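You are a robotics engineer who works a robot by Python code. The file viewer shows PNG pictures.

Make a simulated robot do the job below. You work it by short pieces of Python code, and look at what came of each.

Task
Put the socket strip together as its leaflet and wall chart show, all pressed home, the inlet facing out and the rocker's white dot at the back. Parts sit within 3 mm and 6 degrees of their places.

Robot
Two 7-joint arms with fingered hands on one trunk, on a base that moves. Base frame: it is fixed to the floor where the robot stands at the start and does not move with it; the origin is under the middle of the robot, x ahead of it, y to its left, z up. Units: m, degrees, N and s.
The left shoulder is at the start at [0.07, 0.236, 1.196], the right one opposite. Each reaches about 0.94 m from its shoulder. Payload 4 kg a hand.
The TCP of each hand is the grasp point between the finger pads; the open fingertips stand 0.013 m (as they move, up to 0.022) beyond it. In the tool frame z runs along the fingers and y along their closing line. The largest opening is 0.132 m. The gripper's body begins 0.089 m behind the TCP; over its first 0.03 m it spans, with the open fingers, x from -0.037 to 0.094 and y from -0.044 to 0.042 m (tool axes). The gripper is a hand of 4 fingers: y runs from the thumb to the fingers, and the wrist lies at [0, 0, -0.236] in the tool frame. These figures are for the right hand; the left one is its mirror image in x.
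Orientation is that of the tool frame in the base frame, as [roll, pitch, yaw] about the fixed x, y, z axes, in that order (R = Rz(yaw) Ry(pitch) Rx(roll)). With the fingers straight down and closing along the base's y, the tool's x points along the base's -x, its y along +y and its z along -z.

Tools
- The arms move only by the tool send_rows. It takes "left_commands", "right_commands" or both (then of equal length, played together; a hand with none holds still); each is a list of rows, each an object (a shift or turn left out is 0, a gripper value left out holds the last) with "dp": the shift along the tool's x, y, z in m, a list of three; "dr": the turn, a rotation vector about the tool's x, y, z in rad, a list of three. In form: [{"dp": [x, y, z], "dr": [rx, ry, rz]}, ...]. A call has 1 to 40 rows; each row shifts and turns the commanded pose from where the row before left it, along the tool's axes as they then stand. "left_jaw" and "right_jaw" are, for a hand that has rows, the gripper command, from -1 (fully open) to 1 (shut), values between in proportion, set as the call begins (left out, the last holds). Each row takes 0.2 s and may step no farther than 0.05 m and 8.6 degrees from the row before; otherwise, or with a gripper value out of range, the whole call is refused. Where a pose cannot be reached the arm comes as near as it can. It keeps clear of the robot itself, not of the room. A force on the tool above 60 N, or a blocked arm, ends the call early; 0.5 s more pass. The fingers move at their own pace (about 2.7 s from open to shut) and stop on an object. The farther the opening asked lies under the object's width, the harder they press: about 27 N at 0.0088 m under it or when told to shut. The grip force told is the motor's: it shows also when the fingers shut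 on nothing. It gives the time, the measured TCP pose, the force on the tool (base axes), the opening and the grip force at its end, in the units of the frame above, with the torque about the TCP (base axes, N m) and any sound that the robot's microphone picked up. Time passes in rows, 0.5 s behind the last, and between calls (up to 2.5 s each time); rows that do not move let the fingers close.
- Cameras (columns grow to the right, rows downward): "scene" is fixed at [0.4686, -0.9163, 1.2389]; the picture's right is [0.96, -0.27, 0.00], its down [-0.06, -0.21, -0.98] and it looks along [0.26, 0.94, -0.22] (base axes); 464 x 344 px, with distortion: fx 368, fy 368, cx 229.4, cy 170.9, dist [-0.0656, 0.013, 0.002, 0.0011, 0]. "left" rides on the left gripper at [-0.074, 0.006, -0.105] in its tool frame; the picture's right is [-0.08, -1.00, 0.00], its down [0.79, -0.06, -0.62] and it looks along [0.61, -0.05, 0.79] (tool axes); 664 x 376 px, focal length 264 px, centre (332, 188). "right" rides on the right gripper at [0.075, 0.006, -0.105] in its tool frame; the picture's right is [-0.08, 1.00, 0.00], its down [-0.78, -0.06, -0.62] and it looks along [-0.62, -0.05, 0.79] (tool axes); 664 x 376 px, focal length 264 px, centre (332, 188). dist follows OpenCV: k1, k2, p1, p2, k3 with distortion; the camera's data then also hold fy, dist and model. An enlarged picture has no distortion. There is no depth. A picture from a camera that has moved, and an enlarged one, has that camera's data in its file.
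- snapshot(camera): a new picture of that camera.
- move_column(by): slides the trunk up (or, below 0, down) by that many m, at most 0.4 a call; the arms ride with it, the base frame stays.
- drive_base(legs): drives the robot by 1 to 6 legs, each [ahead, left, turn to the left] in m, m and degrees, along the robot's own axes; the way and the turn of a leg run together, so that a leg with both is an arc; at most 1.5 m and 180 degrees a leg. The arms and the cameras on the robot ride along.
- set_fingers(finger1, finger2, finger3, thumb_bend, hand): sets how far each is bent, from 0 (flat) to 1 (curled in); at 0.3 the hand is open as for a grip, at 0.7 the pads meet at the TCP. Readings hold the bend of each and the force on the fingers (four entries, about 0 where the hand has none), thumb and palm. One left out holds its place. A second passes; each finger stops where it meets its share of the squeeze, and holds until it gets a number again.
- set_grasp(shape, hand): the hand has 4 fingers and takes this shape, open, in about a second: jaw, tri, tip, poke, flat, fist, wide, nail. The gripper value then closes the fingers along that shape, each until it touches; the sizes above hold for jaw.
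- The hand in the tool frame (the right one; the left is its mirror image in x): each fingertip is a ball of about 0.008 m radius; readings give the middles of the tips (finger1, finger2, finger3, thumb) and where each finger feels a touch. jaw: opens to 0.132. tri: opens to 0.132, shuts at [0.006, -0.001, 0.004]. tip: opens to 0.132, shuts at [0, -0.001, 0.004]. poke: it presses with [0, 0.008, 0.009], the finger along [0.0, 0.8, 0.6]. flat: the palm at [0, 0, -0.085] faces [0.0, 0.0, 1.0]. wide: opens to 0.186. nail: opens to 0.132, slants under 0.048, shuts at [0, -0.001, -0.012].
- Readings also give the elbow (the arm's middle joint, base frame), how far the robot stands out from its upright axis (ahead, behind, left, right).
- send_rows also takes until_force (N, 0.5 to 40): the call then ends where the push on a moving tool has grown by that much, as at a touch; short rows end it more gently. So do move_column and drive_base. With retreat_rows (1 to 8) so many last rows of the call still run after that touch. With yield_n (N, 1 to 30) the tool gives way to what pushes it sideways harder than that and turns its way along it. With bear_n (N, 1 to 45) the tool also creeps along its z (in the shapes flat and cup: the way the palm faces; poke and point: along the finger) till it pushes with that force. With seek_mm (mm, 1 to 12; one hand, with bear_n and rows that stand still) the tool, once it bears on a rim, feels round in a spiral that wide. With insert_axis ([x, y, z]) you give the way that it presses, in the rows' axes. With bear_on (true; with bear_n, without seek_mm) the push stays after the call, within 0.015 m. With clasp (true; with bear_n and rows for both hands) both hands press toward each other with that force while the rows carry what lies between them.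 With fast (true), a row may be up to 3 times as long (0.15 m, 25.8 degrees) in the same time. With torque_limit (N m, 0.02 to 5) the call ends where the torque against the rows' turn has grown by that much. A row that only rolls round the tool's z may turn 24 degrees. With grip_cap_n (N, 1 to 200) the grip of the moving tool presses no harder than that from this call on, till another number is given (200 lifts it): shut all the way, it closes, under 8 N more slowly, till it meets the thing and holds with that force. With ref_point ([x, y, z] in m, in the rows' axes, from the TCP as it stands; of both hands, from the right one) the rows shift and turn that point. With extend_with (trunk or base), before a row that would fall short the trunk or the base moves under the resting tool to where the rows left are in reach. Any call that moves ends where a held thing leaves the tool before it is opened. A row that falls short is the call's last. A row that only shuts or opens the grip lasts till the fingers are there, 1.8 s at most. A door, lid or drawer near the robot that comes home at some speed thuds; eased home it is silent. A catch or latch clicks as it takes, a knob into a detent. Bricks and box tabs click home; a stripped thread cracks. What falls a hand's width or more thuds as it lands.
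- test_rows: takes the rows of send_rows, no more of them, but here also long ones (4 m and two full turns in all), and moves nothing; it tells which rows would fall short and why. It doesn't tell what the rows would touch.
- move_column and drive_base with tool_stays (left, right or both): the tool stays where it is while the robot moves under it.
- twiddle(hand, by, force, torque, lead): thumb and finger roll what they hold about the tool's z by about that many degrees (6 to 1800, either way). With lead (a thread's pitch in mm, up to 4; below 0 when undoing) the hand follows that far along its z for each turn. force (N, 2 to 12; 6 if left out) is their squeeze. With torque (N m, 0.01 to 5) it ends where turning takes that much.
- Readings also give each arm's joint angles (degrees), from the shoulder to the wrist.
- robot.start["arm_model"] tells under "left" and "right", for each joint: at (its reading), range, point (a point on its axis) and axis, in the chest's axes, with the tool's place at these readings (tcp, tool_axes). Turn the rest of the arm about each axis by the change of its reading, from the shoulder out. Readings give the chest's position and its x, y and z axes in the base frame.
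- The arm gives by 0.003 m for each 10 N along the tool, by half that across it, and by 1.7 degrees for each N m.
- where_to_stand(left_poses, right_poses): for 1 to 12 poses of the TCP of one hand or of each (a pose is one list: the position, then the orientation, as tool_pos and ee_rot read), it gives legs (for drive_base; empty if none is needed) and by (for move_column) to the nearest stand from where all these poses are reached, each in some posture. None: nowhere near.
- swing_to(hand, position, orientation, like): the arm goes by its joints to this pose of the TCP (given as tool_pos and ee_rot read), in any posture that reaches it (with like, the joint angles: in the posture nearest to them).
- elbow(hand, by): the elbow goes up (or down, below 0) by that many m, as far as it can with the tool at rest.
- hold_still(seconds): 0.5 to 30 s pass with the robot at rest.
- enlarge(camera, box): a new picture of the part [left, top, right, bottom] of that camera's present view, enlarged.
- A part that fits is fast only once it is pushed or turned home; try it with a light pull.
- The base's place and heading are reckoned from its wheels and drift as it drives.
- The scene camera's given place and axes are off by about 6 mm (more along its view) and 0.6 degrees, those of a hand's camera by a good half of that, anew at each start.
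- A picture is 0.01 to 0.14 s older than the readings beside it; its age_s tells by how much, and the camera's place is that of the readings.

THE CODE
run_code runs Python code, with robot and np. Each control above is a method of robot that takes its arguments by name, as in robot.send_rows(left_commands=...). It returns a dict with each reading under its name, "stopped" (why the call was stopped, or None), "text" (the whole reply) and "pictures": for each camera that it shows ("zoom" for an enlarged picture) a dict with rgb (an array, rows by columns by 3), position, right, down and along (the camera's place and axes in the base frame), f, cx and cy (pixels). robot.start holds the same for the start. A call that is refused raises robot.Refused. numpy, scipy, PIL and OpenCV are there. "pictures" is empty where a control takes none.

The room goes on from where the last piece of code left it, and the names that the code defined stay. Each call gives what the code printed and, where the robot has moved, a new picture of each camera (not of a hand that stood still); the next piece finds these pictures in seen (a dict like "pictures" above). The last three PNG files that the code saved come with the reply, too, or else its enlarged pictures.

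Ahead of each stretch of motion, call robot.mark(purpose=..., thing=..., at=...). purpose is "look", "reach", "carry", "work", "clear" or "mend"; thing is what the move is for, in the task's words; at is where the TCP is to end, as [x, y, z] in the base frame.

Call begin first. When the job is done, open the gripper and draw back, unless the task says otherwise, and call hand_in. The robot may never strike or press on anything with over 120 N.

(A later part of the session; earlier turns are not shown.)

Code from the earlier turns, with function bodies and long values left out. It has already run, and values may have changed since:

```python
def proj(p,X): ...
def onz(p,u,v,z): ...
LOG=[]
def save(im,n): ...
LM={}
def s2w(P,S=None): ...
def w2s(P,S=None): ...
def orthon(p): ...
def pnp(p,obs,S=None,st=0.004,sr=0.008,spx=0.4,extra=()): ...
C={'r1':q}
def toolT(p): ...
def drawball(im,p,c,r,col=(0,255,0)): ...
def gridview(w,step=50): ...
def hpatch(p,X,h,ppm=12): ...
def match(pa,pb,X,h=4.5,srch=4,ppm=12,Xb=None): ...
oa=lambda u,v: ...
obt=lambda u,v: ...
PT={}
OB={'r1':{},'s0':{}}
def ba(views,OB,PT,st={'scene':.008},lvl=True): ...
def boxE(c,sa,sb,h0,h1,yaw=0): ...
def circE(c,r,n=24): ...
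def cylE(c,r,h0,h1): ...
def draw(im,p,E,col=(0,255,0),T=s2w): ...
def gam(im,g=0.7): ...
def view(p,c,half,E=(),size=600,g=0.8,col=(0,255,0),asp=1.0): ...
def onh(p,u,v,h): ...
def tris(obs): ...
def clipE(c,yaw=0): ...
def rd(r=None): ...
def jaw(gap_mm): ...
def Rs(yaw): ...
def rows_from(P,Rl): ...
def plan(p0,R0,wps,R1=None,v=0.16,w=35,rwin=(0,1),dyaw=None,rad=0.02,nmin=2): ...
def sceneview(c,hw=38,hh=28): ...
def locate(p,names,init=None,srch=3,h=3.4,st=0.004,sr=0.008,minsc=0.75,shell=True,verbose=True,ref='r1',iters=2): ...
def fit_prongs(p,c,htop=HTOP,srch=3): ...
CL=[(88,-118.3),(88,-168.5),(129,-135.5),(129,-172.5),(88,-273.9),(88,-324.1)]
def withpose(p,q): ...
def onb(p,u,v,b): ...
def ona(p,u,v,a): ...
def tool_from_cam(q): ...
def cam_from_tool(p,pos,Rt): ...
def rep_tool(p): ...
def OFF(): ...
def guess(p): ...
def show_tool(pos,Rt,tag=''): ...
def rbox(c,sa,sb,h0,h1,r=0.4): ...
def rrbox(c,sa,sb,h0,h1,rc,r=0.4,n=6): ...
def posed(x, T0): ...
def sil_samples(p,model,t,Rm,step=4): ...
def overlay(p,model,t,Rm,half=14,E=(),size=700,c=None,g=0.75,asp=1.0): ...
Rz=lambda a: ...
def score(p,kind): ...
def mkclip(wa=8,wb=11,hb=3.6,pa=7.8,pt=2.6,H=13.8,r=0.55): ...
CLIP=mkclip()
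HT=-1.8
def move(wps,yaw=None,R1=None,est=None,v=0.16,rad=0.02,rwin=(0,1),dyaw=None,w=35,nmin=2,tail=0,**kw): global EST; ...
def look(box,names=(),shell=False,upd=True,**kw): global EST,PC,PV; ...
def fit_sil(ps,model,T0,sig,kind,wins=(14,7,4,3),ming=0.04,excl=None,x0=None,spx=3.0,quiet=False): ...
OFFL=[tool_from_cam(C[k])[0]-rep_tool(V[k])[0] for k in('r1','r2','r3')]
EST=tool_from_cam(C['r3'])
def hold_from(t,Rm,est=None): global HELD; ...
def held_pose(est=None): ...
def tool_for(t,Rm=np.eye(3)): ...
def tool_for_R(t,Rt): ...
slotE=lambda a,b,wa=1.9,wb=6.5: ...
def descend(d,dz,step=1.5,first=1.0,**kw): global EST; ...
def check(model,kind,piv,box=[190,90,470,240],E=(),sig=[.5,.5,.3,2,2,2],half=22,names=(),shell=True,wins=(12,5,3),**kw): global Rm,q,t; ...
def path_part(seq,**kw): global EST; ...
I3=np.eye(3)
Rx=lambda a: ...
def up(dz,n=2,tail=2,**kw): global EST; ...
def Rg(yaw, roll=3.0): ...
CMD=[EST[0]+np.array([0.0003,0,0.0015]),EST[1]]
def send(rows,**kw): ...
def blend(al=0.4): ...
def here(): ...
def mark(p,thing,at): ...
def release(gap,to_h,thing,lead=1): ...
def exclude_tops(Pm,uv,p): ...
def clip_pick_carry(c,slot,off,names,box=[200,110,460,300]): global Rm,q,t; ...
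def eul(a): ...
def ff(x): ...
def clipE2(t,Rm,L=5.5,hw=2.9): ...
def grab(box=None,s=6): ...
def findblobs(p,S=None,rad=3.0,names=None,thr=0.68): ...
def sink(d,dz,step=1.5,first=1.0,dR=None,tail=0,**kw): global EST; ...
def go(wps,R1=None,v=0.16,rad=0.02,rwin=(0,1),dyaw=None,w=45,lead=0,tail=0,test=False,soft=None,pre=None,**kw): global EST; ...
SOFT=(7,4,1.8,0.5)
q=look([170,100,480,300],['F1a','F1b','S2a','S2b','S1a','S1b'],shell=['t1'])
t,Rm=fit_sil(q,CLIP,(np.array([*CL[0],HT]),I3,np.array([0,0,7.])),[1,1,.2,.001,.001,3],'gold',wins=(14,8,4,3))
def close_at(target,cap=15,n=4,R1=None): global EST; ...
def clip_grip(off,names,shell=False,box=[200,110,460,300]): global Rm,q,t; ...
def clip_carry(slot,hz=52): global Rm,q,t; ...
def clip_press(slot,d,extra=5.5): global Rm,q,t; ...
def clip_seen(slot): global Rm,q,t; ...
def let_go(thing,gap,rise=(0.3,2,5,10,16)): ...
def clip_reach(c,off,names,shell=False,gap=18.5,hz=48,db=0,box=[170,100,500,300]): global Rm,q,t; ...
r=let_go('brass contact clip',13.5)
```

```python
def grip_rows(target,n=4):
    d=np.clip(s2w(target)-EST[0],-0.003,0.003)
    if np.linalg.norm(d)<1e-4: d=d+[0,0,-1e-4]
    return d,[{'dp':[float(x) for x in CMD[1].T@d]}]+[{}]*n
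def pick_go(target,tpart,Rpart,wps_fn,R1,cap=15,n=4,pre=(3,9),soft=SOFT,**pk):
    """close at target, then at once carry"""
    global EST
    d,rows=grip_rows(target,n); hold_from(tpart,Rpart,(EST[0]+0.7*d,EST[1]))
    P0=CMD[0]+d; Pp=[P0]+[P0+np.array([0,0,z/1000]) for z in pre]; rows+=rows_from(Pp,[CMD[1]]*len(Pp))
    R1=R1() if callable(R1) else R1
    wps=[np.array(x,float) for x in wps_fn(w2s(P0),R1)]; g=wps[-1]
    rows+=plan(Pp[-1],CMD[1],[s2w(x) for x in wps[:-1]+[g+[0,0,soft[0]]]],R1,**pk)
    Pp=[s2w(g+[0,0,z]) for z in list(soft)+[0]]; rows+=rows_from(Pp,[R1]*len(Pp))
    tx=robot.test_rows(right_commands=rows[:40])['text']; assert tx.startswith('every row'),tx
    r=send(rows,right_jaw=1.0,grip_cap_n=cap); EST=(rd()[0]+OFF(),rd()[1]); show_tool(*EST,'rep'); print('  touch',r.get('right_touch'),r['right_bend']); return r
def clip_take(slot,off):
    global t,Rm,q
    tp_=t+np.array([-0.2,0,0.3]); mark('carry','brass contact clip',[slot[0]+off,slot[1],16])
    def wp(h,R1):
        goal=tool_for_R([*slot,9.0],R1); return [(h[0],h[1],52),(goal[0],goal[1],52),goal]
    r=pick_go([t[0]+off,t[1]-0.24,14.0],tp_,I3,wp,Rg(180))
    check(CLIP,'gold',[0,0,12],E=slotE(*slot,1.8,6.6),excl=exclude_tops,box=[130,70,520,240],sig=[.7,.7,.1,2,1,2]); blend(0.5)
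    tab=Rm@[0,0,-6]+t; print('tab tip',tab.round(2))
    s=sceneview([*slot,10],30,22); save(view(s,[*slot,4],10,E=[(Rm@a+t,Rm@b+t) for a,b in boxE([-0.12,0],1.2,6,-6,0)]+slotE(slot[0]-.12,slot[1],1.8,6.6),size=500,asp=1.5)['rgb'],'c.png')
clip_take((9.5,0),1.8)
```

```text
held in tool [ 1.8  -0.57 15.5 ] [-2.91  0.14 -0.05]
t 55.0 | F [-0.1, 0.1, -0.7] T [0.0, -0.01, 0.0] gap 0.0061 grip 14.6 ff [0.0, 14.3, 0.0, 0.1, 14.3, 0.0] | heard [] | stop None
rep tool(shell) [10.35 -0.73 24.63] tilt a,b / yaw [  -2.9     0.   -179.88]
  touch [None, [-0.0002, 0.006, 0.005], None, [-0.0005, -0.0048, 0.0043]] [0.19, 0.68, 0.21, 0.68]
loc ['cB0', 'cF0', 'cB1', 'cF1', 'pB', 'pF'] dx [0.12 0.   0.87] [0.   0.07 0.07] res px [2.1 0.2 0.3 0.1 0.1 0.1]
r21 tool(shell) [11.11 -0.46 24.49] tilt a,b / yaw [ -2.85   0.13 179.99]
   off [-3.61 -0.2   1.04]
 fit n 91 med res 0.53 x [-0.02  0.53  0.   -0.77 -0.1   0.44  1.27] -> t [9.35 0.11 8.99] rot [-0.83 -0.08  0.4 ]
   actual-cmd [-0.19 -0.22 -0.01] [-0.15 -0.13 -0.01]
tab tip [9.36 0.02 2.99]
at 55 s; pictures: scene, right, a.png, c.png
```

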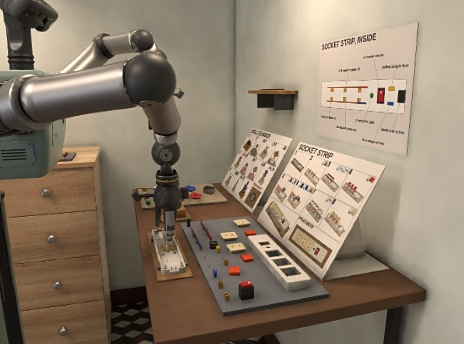

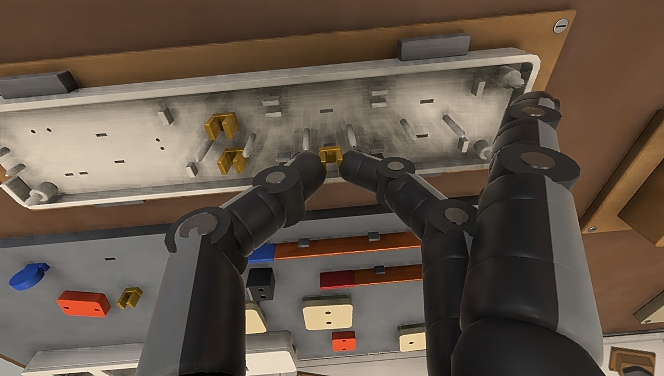

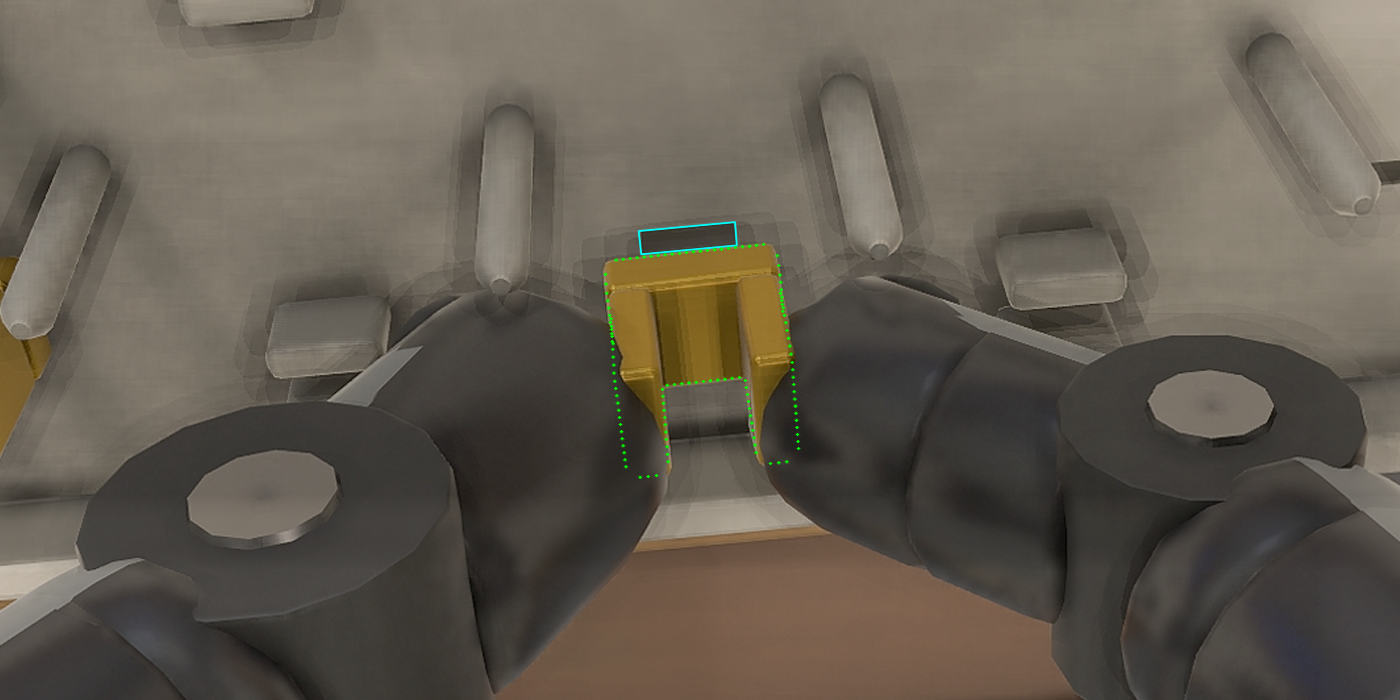

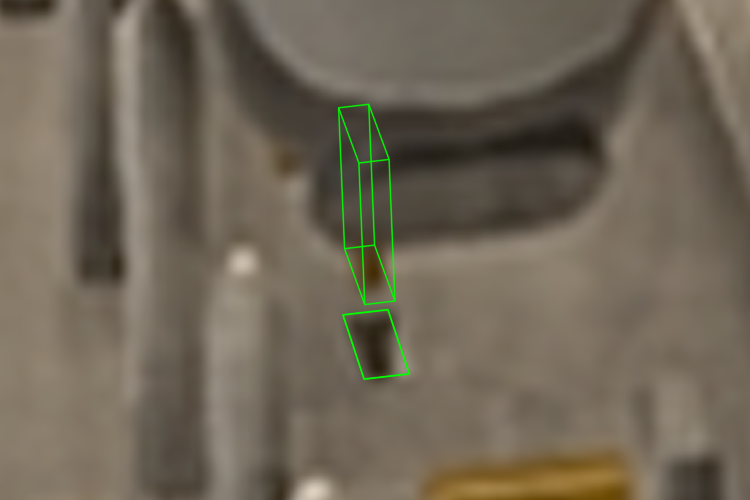

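```python
def clip_home(slot,d):
    r=clip_press(slot,d,extra=5.0)
    ok='snap' in str(r.get('heard'))
    if ok and not r['stopped']: r=sink(np.zeros(3),-7.3,step=2.5,first=-2.5,tail=2)
    clip_seen(slot); return ok
ok=clip_home((9.5,0),[0.15,0,0])
```

```text
t 57.4 | F [1.4, -1.8, 8.7] T [0.02, 0.01, -0.01] gap 0.0064 grip 14.7 ff [0.8, 15.9, 0.0, 0.0, 18.9, 0.1] | heard ['snap'] | stop None
rep tool(shell) [12.58 -0.45 14.1 ] tilt a,b / yaw [ -3.     0.2  179.92]
t 58.9 | F [1.25, 1.48, -4.53] T [0.08, 0.0, -0.04] gap 0.0053 grip 14.6 ff [0.6, 13.5, 0.0, 0.0, 12.0, 0.0] | heard [] | stop None
rep tool(shell) [11.97 -0.84 17.9 ] tilt a,b / yaw [ -2.9    0.2  179.92]
loc ['cB0', 'cF0', 'cF1'] dx [ 0.01 -0.89  0.77] [-0.    0.12 -0.08] res px [1.8 0.6 0.2]
r22 tool(shell) [11.01 -1.16 15.99] tilt a,b / yaw [ -2.89  -0.03 179.81]
   off [-4.36 -0.42  0.53]
 fit n 81 med res 0.25 x [-0.02 -0.29 -0.    0.68 -0.44  0.05  1.79] -> t [ 9.48 -0.29 -0.  ] rot [ 0.68 -0.44  0.04]
at 59 s; pictures: scene, right, a.png
```

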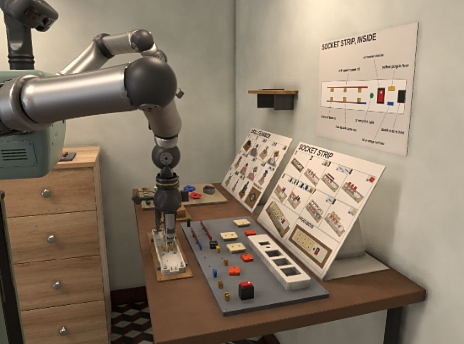

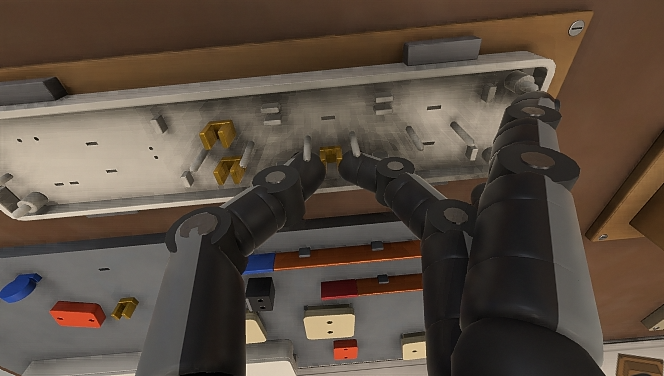

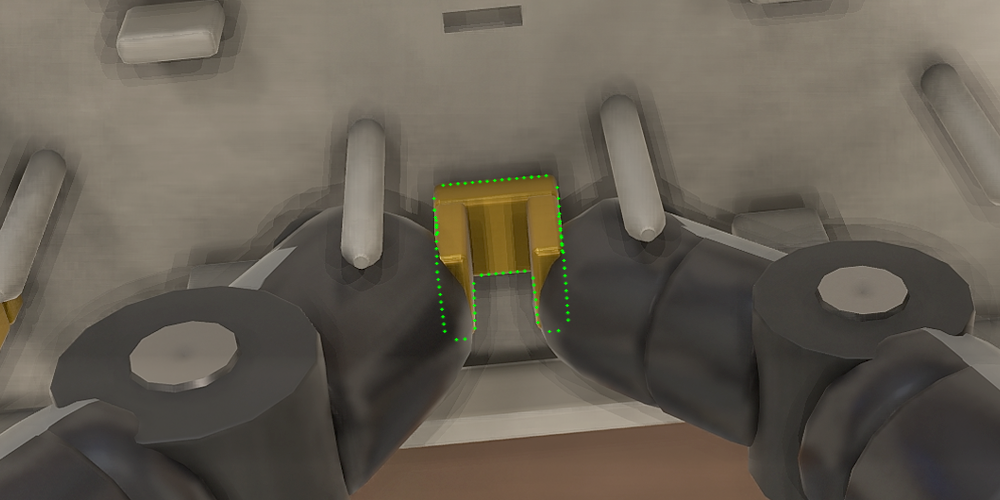

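```python
OFFL.pop()
r=let_go('brass contact clip',12.0)
clip_reach(CL[3],-1.8,['F1a','F1b','S2a','S2b','S1b','Ia','Ib'],shell=['t0','t1'],box=[200,60,520,280],gap=16,db=0.8)
```

```text
t 61.8 | F [0.7, 0.4, -0.7] T [0.0, 0.01, 0.02] gap 0.0124 grip 0.1 ff [0.1, 0.1, 0.0, 0.0, 0.0, 0.1] | heard [] | stop None
t 65.2 | F [-0.6, 0.7, 0.1] T [-0.01, 0.06, 0.01] gap 0.0161 grip 0.1 ff [0.1, 0.0, 0.0, 0.0, 0.1, 0.1] | heard [] | stop None
rep tool(shell) [ 127.35 -172.53   15.1 ] tilt a,b / yaw [  -3.1     0.   -179.98]
loc ['t1', 'S2a', 'S2b', 'S1b'] dx [-0.12  0.33 -0.16] [0.05 0.04 0.03] res px [0.2 0.1 0.1 0.2]
r23 tool(shell) [ 127.84 -173.21   15.07] tilt a,b / yaw [  -2.95    0.01 -179.95]
   off [-3.89 -0.49  2.08]
   actual-cmd [ 0.64 -1.27  0.97] [-0.05 -0.02  0.05]
 fit n 162 med res 0.49 x [ 0.17 -0.02  0.   -0.   -0.    0.21  1.77] -> t [ 129.17 -172.52   -1.8 ] rot [-0.   -0.    0.21]
at 65 s; pictures: scene, right, a.png
```

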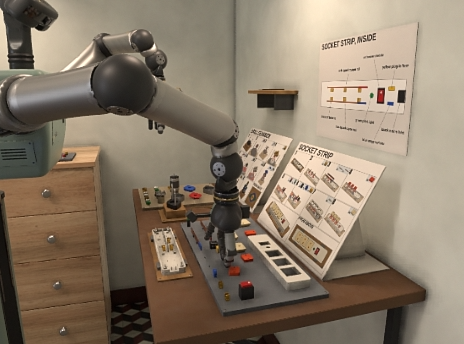

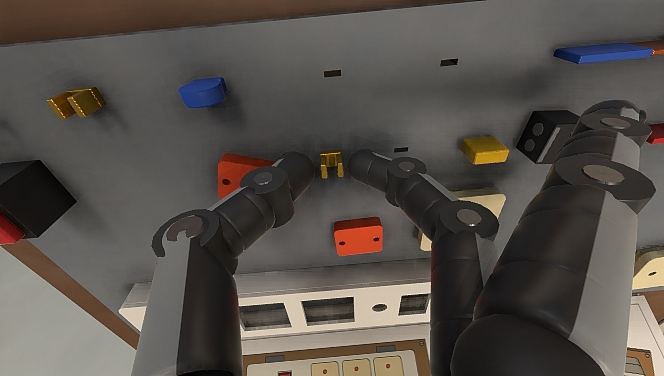

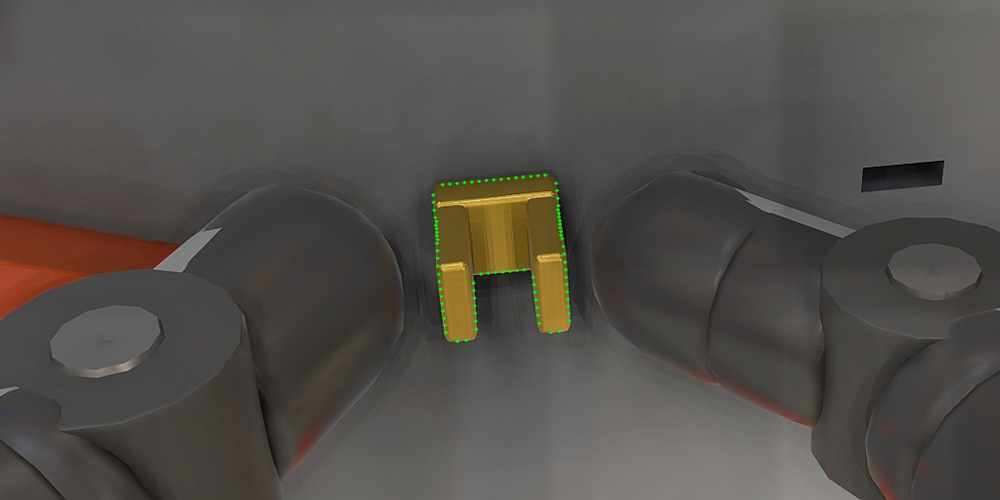

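```python
clip_take((-9.5,0),-1.8)
```

```text
held in tool [-1.45 -0.44 15.82] [-2.95  0.01 -0.05]
t 70.1 | F [0.1, -0.2, 0.3] T [0.02, 0.01, 0.05] gap 0.0073 grip 14.7 ff [0.1, 13.4, 0.0, 0.1, 13.4, 0.1] | heard [] | stop None
rep tool(shell) [-12.38  -1.7   23.68] tilt a,b / yaw [  -2.9    -0.1  -179.88]
  touch [None, [-0.0007, 0.0057, 0.004], None, [0.0001, -0.0041, 0.0041]] [0.27, 0.68, 0.27, 0.68]
loc ['cF0', 'cF1', 'pB', 'pF', 'rB'] dx [ 0.46 -0.08 -0.08] [ 0.   -0.04  0.12] res px [0.1 0.3 0.  0.1 0. ]
r24 tool(shell) [-11.87  -0.49  23.92] tilt a,b / yaw [  -2.98   -0.04 -179.98]
   off [-4.12  0.25  1.74]
 fit n 18 med res 0.29 x [-0.75  0.36 -0.01  0.27  0.25  0.14  0.33] -> t [-11.23   0.3    8.09] rot [0.29 0.3  0.11]
   actual-cmd [-0.91 -0.1  -0.9 ] [-0.02  0.04  0.02]
tab tip [-11.26   0.33   2.09]
at 70 s; pictures: scene, right, a.png, c.png
```

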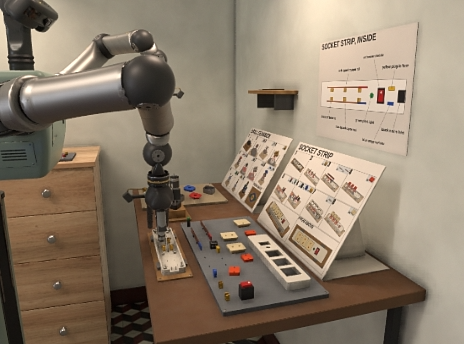

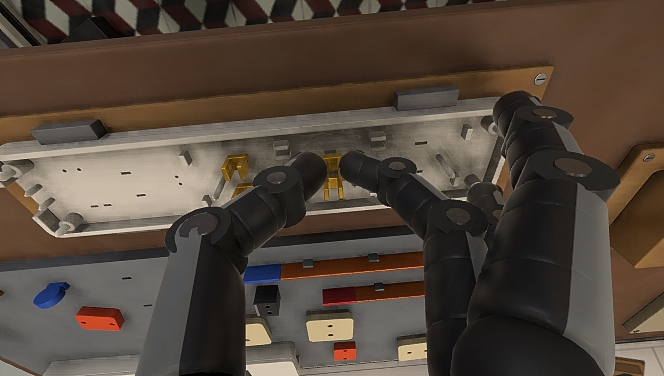

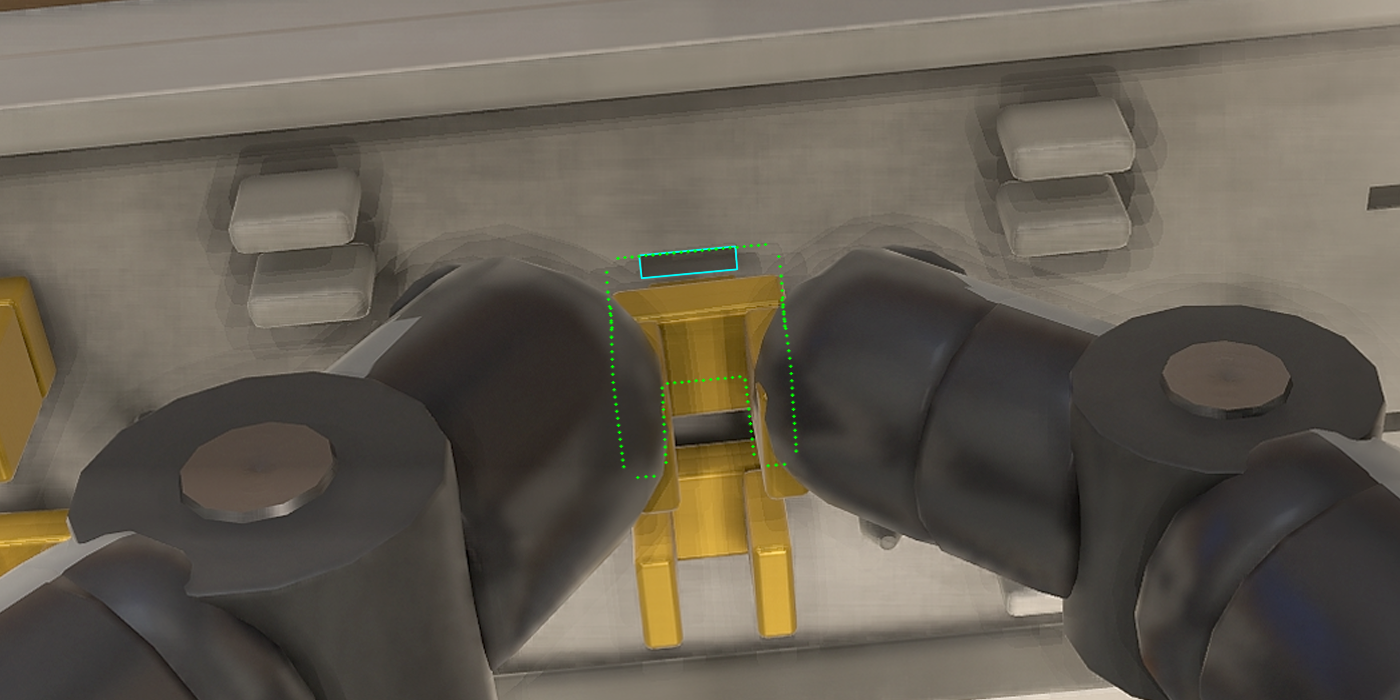

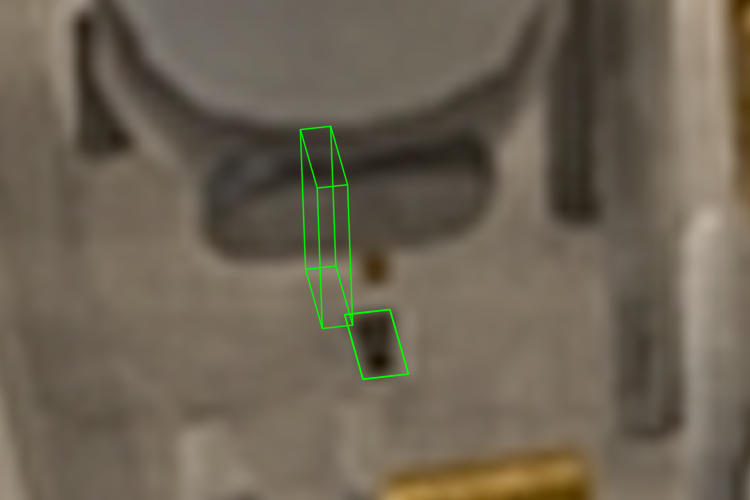

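```python
def refit(t0,slot):
    global t,Rm
    t,Rm=fit_sil(q,CLIP,(np.array(t0,float),I3,np.array([0,0,0.])),[.5,.7,.15,2,1,2],'gold',wins=(12,5,3),excl=exclude_tops)
    save(overlay(q,CLIP,t,Rm,14,E=slotE(*slot,1.8,6.6),size=600,asp=1.5)['rgb'],'a.png'); print('tab',Rm@[0,0,-6]+t); hold_from(t,Rm)
refit([-9.5,0.5,9.2],(-9.5,0))
```

```text
fit n 52 med res 0.63 x [-0.09  0.02 -0.   -0.15 -0.08  0.03  2.36] -> t [-9.59  0.52  9.2 ] rot [-0.15 -0.08  0.03]
tab [-9.5834  0.5044  3.1974]
held in tool [-2.29  0.24 14.76] [-3.13 -0.12  0.02]
at 70 s; pictures: a.png
```

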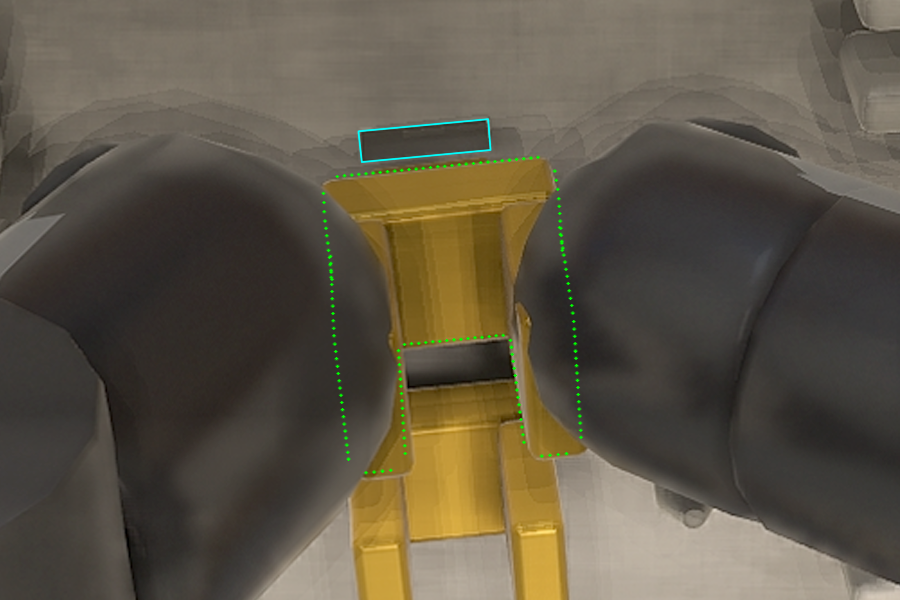

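```python
r=sink(np.array([0.05,-0.45,0]),2.0,step=0.7,first=0.6)
check(CLIP,'gold',[0,0,12],E=slotE(-9.5,0,1.8,6.6),excl=exclude_tops,box=[130,70,520,240],sig=[.3,.3,.1,1,1,1],wins=(6,4,3),half=14); blend(0.3); print('tab',Rm@[0,0,-6]+t)
```

```text
t 71.0 | F [-0.1, -0.3, 0.1] T [0.0, -0.01, 0.0] gap 0.0073 grip 15.0 ff [0.1, 13.5, 0.0, 0.0, 13.5, 0.1] | heard [] | stop None
rep tool(shell) [-11.13   1.02  22.29] tilt a,b / yaw [  -2.9    -0.1  -179.88]
loc ['cF0', 'pB', 'pF', 'rB'] dx [-0.77 -0.08  0.21] [-0.    0.    0.06] res px [0.  0.1 0.  0.1]
r25 tool(shell) [-11.35  -0.65  22.17] tilt a,b / yaw [  -2.96   -0.12 -179.99]
   off [-4.03 -0.92  1.33]
 fit n 52 med res 0.52 x [-0.03  0.02 -0.    0.03 -0.02 -0.07  2.45] -> t [-9.12  0.38  7.44] rot [-0.15 -0.02 -0.05]
   actual-cmd [ 0.01  0.24 -0.2 ] [-0.03  0.1  -0.  ]
tab [-9.1146  0.3606  1.4425]
at 71 s; pictures: scene, a.png
```

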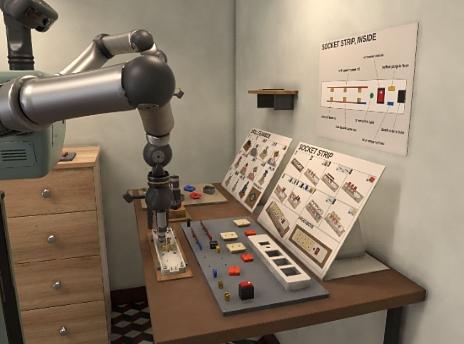

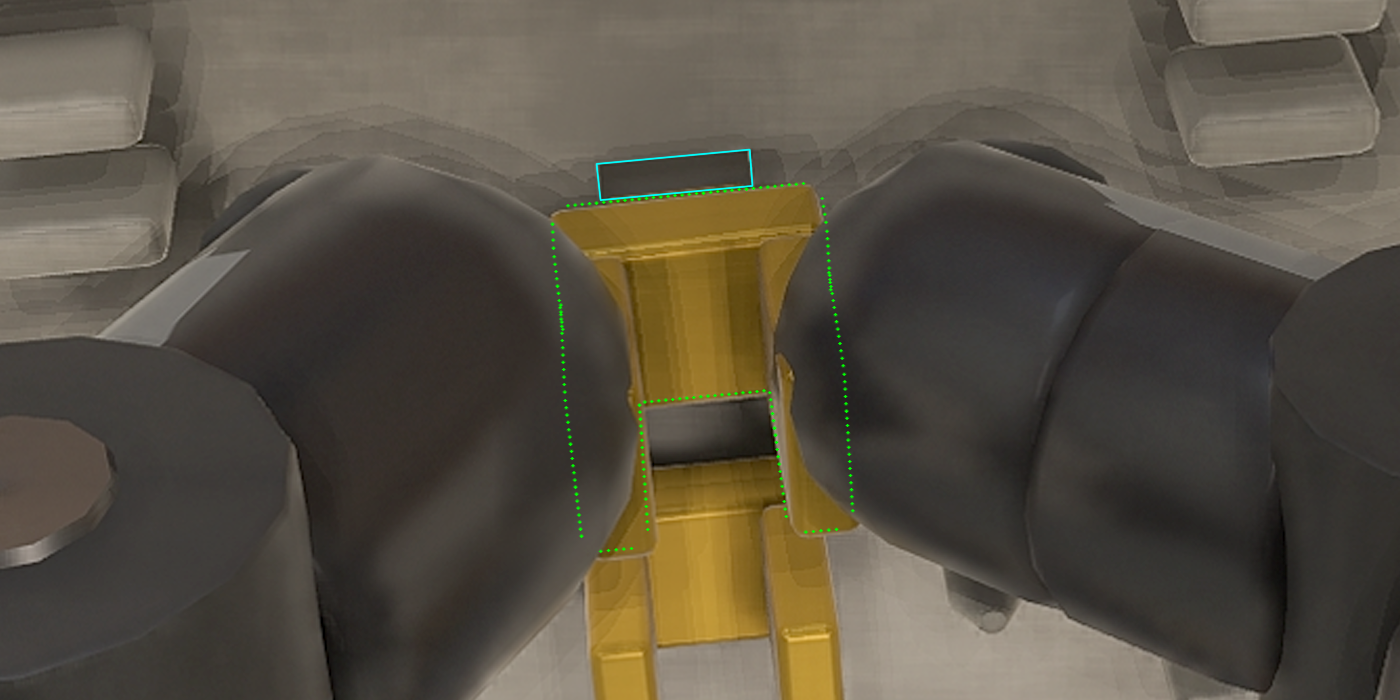

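```python
def clip_press(slot,d,extra=5.5):
    mark('work','brass contact clip',here()+[0,0,-t[2]])
    h=here(); d=np.array(d,float); zs=[0.3,0.8]+list(np.linspace(2,t[2]+extra,int(np.ceil((t[2]+extra-2)/1.7))+1))
    P=[CMD[0]]+[s2w(h+d-[0,0,z]) for z in zs]
    global EST
    r=send(rows_from(P,[CMD[1]]*len(P)),until_force=13); EST=(rd()[0]+OFF(),rd()[1]); show_tool(*EST,'rep'); return r
ok=clip_home((-9.5,0),[-0.4,-0.3,0])
```

```text
t 73.1 | F [-1.1, -0.9, 8.8] T [-0.01, 0.01, 0.0] gap 0.0079 grip 15.2 ff [0.0, 15.7, 0.0, 0.1, 18.6, 0.0] | heard ['snap'] | stop None
rep tool(shell) [-11.6   -1.64  13.15] tilt a,b / yaw [  -3.      0.   -179.98]
t 74.2 | F [0.41, 0.19, -3.27] T [0.03, -0.01, 0.0] gap 0.0075 grip 15.1 ff [0.0, 13.9, 0.0, 0.1, 13.5, 0.0] | heard [] | stop None
rep tool(shell) [-11.18  -0.85  15.25] tilt a,b / yaw [  -2.9     0.   -179.98]
loc ['cF0'] dx [-0.01 -0.21 -0.03] [-0.01 -0.    0.  ] res px [0.]
r26 tool(shell) [-11.5   -0.75  14.77] tilt a,b / yaw [  -2.9    -0.19 -179.92]
   off [-4.27 -0.31  1.43]
 fit n 57 med res 0.26 x [ 0.    0.01  0.68 -0.62 -0.28  0.46  0.77] -> t [-9.5   0.01  0.68] rot [-0.62 -0.28  0.46]
at 74 s; pictures: scene, right, a.png
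```

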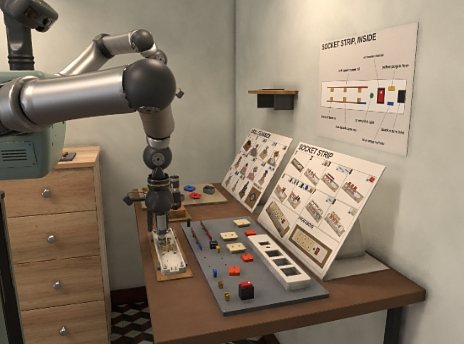

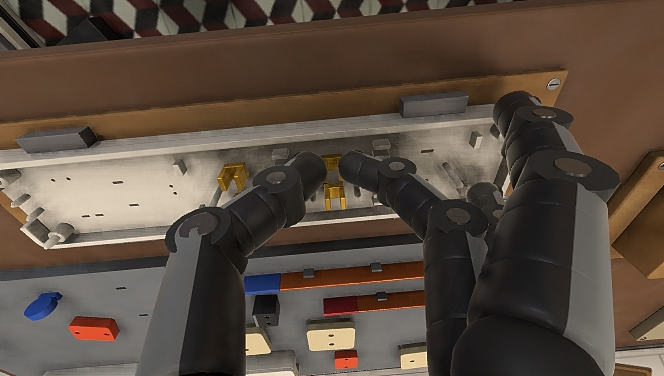

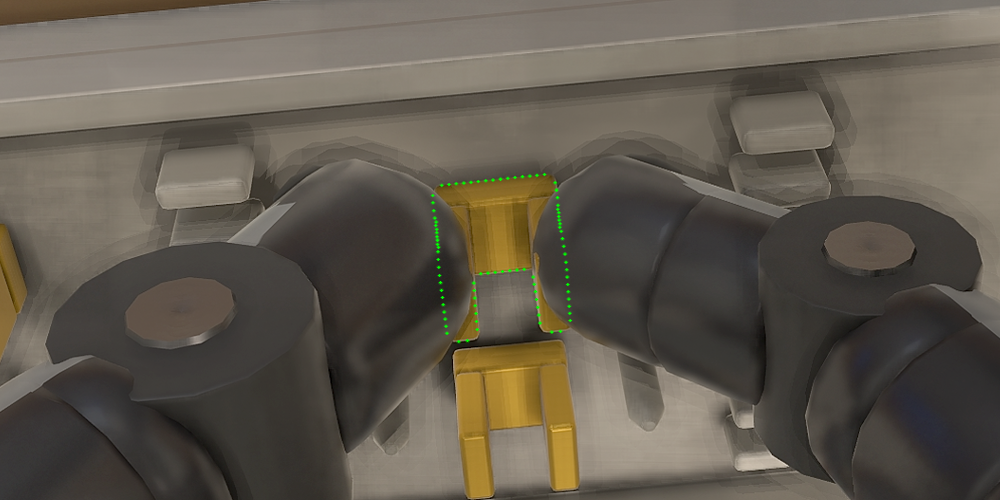

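```python
LM['t2']=(129.15,-135.5,HT,2.6,7.4); LM['t3']=(129.15,-172.5,HT,2.6,7.4)
PT['jFL']=s2w([-36,109,-6.55]); PT['jBL']=onz(C['r1'],*OB['r1']['jBL'],s2w([0,0,-6.55])[2]); print(w2s(PT['jBL']))
TEMPL={'jFL':'jFR'}
def locate(p,names,init=None,srch=3,h=3.4,st=0.004,sr=0.008,minsc=0.75,shell=True,verbose=True,ref='r1',iters=2):
    q=init or p; q=dict(q); q['rgb']=p['rgb']; q.update(f=p['f'],cx=p['cx'],cy=p['cy'])
    prior=q
    for it in range(iters):
        ex_=[];nm=[]
        for k in names:
            X=PT[k]; u,v=proj(q,X)[0]; m=40
            if not(m<u<p['rgb'].shape[1]-m and m<v<p['rgb'].shape[0]-m): continue
            uv,sc=match(C[ref],q,PT[TEMPL.get(k,k)],h=h,srch=srch if it==0 else 1,Xb=X)
            if sc>(minsc if k[0] not in 'jt' else 0.6): ex_.append((X,uv)); nm.append(k)
        ob={}
        if shell: ob=findblobs(q,rad=srch if it==0 else 1.2,names=shell if shell is not True else None)
        if len(ob)+len(ex_)==0: print('no landmarks'); return q,{}
        q,x,res=pnp(prior,ob,extra=ex_,st=st,sr=sr)
    if verbose: print('loc',list(ob)+nm,'dx',(x[:3]*1000).round(2),np.degrees(x[3:]).round(2),'res px',np.abs(res).max(1).round(1))
    return q,dict(ob=ob,ex=ex_,nm=nm)
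r=let_go('brass contact clip',12.5)
clip_reach(CL[4],1.8,['S2a','S2b','S1a','S1b','tFR','jBR'],shell=['t0','t1','t2','t3'],box=[130,30,600,280],hz=55)
```

```text
[ 35.8538 108.9287  -6.55  ]
t 76.3 | F [0.0, 0.5, 0.5] T [0.0, 0.01, -0.02] gap 0.0108 grip 0.1 ff [0.1, 0.1, 0.0, 0.0, 0.1, 0.0] | heard [] | stop None
t 80.6 | F [0.3, -0.5, 0.4] T [0.03, -0.01, 0.0] gap 0.0164 grip 0.1 ff [0.0, 0.1, 0.0, 0.0, 0.3, 0.0] | heard [] | stop None
rep tool(shell) [  90.42 -275.14   14.35] tilt a,b / yaw [  -3.      0.   -179.88]
loc ['t1', 't3', 'tFR'] dx [-0.19 -1.14  0.02] [ 0.05 -0.07  0.04] res px [0.3 0.3 0. ]
r27 tool(shell) [  89.67 -275.26   13.58] tilt a,b / yaw [  -3.14    0.   -179.92]
   off [-4.86 -0.29  0.89]
   actual-cmd [-0.13 -1.12 -0.52] [ 0.14 -0.    0.08]
 fit n 164 med res 0.34 x [ 0.15 -0.05  0.    0.   -0.   -0.16  1.87] -> t [  88.15 -273.95   -1.8 ] rot [ 0.   -0.   -0.16]
at 81 s; pictures: scene, right, a.png
```

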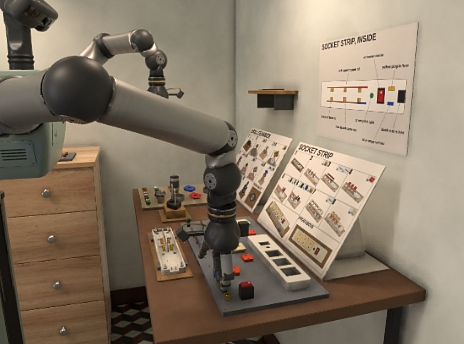

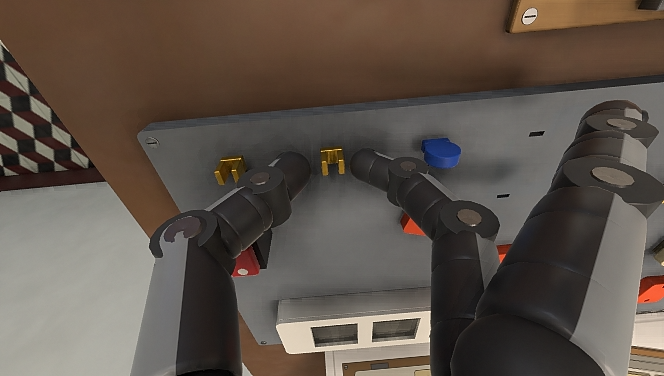

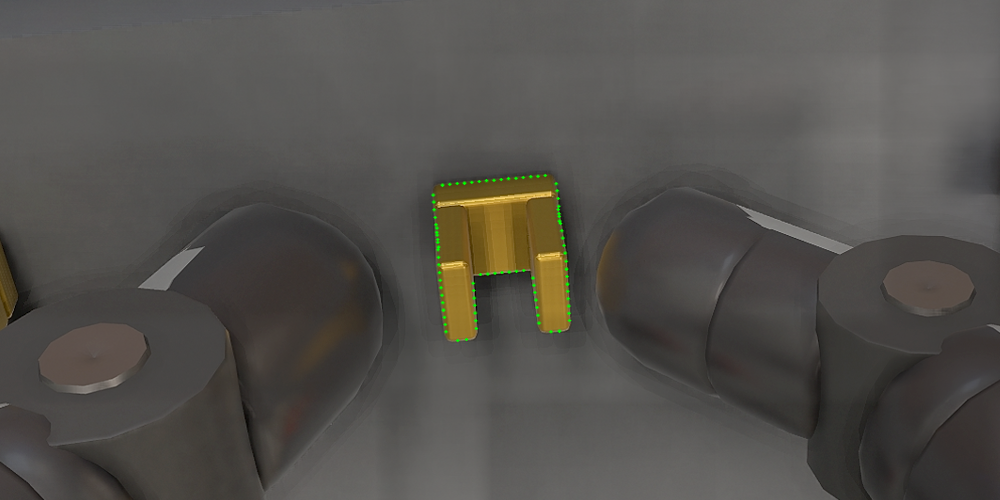

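```python
def grip_rows(target,n=4):
    d=np.clip(s2w(target)-CMD[0],-0.003,0.003)
    if np.linalg.norm(d)<1e-4: d=d+[0,0,-1e-4]
    return d,[{'dp':[float(x) for x in CMD[1].T@d]}]+[{}]*n
def pick_go(target,tpart,Rpart,wps_fn,R1,cap=15,n=4,pre=(3,9),soft=SOFT,**pk):
    global EST
    d,rows=grip_rows(target,n); hold_from(tpart,Rpart,(CMD[0]+d,EST[1]))
    P0=CMD[0]+d; Pp=[P0]+[P0+np.array([0,0,z/1000]) for z in pre]; rows+=rows_from(Pp,[CMD[1]]*len(Pp))
    R1=R1() if callable(R1) else R1
    wps=[np.array(x,float) for x in wps_fn(w2s(P0),R1)]; g=wps[-1]
    rows+=plan(Pp[-1],CMD[1],[s2w(x) for x in wps[:-1]+[g+[0,0,soft[0]]]],R1,**pk)
    Pp=[s2w(g+[0,0,z]) for z in list(soft)+[0]]; rows+=rows_from(Pp,[R1]*len(Pp))
    tx=robot.test_rows(right_commands=rows[:40])['text']; assert tx.startswith('every row'),tx
    r=send(rows,right_jaw=1.0,grip_cap_n=cap); EST=(rd()[0]+OFF(),rd()[1]); show_tool(*EST,'rep'); print('  touch',r.get('right_touch'),r['right_bend']); return r
def clip_take(slot,off,v=0.16):
    global t,Rm,q
    tp_=t+np.array([-0.15,0,0.25]); mark('carry','brass contact clip',[slot[0]+off,slot[1],16])
    def wp(h,R1):
        goal=tool_for_R([*slot,9.0],R1); return [(h[0],h[1],54),(goal[0],goal[1],54),goal]
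    r=pick_go([t[0]+off,t[1]-0.24,14.1],tp_,I3,wp,Rg(180),v=v)
    check(CLIP,'gold',[0,0,12],E=slotE(*slot,1.8,6.6),excl=exclude_tops,box=[0,30,520,240],sig=[1,1,.1,2,1,2],names=['jFL','jBL'],wins=(22,12,5,3)); blend(0.5)
    tab=Rm@[0,0,-6]+t; print('tab tip',tab.round(2))
    s=sceneview([*slot,10],30,22); save(view(s,[*slot,4],10,E=[(Rm@a+t,Rm@b+t) for a,b in boxE([-0.12,0],1.2,6,-6,0)]+slotE(slot[0]-.12,slot[1],1.8,6.6),size=500,asp=1.5)['rgb'],'c.png')
clip_take((9.5,50),1.8,v=0.2)
```

```text
held in tool [ 1.95 -0.61 15.64] [-3.14  0.   -0.08]
t 86.6 | F [-0.6, 0.3, -0.1] T [0.02, -0.02, -0.02] gap 0.0056 grip 14.9 ff [0.0, 15.2, 0.1, 0.0, 15.2, 0.0] | heard [] | stop None
rep tool(shell) [11.11 49.59 24.64] tilt a,b / yaw [ -3.     0.   179.92]
  touch [None, [0.0001, 0.0057, 0.0046], None, [0.0001, -0.0052, 0.0041]] [0.27, 0.69, 0.26, 0.68]
loc ['cB0', 'cF0', 'pB', 'pF', 'rB', 'jBL'] dx [ 0.01  0.36 -0.01] [-0.03  0.1   0.01] res px [0.3 0.2 0.  0.  0.1 0.2]
r28 tool(shell) [11.72 49.69 24.68] tilt a,b / yaw [  -2.98   -0.05 -179.96]
   off [-3.93 -0.48  1.72]
 fit n 82 med res 0.49 x [ 1.25 -0.01  0.01 -0.44 -0.3   0.39  1.71] -> t [11.07 49.79  9.04] rot [-0.61 -0.25  0.36]
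   actual-cmd [ 0.27 -0.11  0.03] [-0.02  0.05  0.04]
tab tip [11.1  49.72  3.04]
at 87 s; pictures: scene, right, a.png, c.png
```

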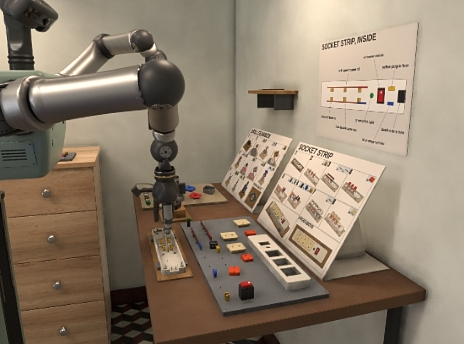

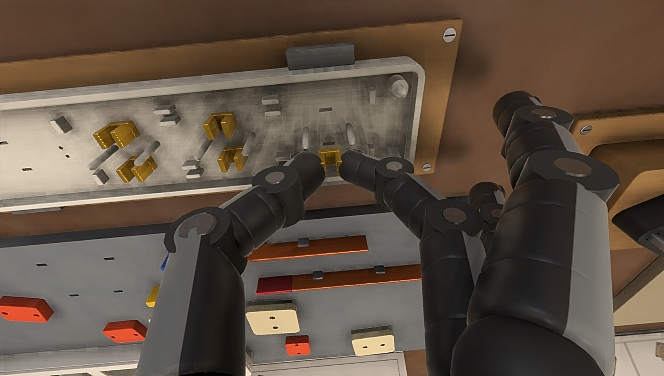

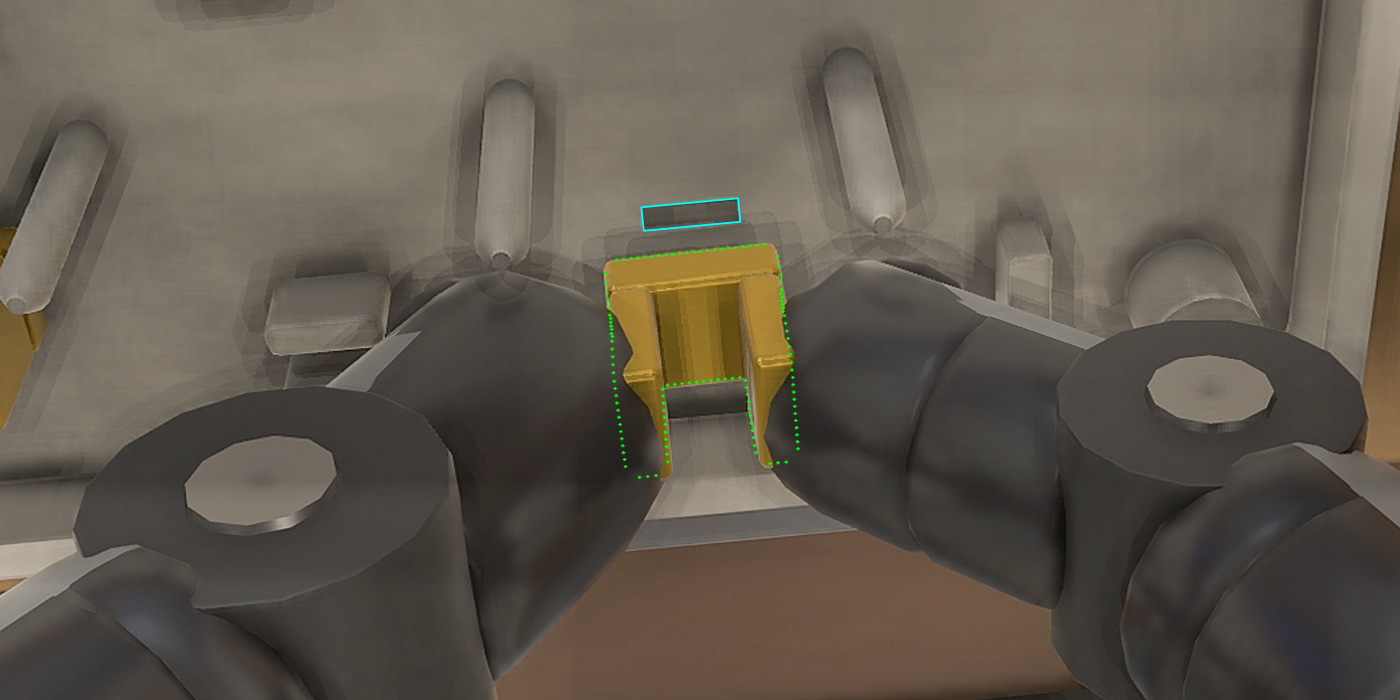

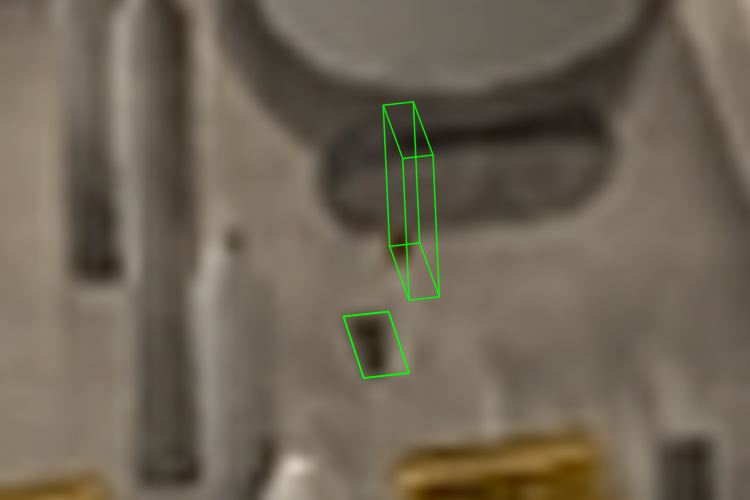

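```python
refit([10.47,49.8,10.05],(9.5,50))
def settle(slot,dz):
    tab=Rm@[0,0,-6]+t
    r=sink(np.array([slot[0]-tab[0],slot[1]-tab[1],0]),dz,step=0.8,first=0.8)
    check(CLIP,'gold',[0,0,12],E=slotE(*slot,1.8,6.6),excl=exclude_tops,box=[0,30,520,240],names=['jFL','jBL'],sig=[.3,.3,.1,1,1,1],wins=(6,4,3),half=14); blend(0.3); print('tab',Rm@[0,0,-6]+t)
    s=sceneview([*slot,10],30,22); save(view(s,[*slot,4],10,E=[(Rm@a+t,Rm@b+t) for a,b in boxE([-0.12,0],1.2,6,-6,0)]+slotE(slot[0]-.12,slot[1],1.8,6.6),size=500,asp=1.5)['rgb'],'c.png')
settle((9.5,50),2.5)
```

```text
fit n 85 med res 0.50 x [ 0.01 -0.02  0.   -0.85 -0.06  0.59  1.44] -> t [10.48 49.78 10.05] rot [-0.85 -0.06  0.59]
tab [10.4833 49.6923  4.052 ]
held in tool [ 1.23 -0.67 14.61] [-3.83 -0.08  0.55]
t 87.7 | F [0.0, 0.7, 0.1] T [0.0, 0.0, -0.01] gap 0.0056 grip 14.9 ff [0.0, 15.2, 0.0, 0.1, 15.4, 0.0] | heard [] | stop None
rep tool(shell) [10.6  50.19 22.77] tilt a,b / yaw [ -3.     0.   179.92]
loc ['cF0', 'pB', 'pF', 'rB', 'jFL', 'jBL'] dx [0.07 0.02 0.62] [ 0.01 -0.    0.08] res px [0.2 0.3 0.  0.2 0.1 0.3]
r29 tool(shell) [10.62 50.56 22.22] tilt a,b / yaw [  -2.95   -0.15 -179.97]
   off [-3.66 -0.29  1.01]
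 fit n 81 med res 0.44 x [-0.02 -0.03  0.   -0.08 -0.03 -0.1   1.5 ] -> t [ 9.34 50.6   7.6 ] rot [-0.95  0.02  0.48]
   actual-cmd [0.02 0.51 0.06] [-0.04  0.13  0.01]
tab [ 9.3357 50.502   1.5986]
at 88 s; pictures: scene, a.png, c.png
```

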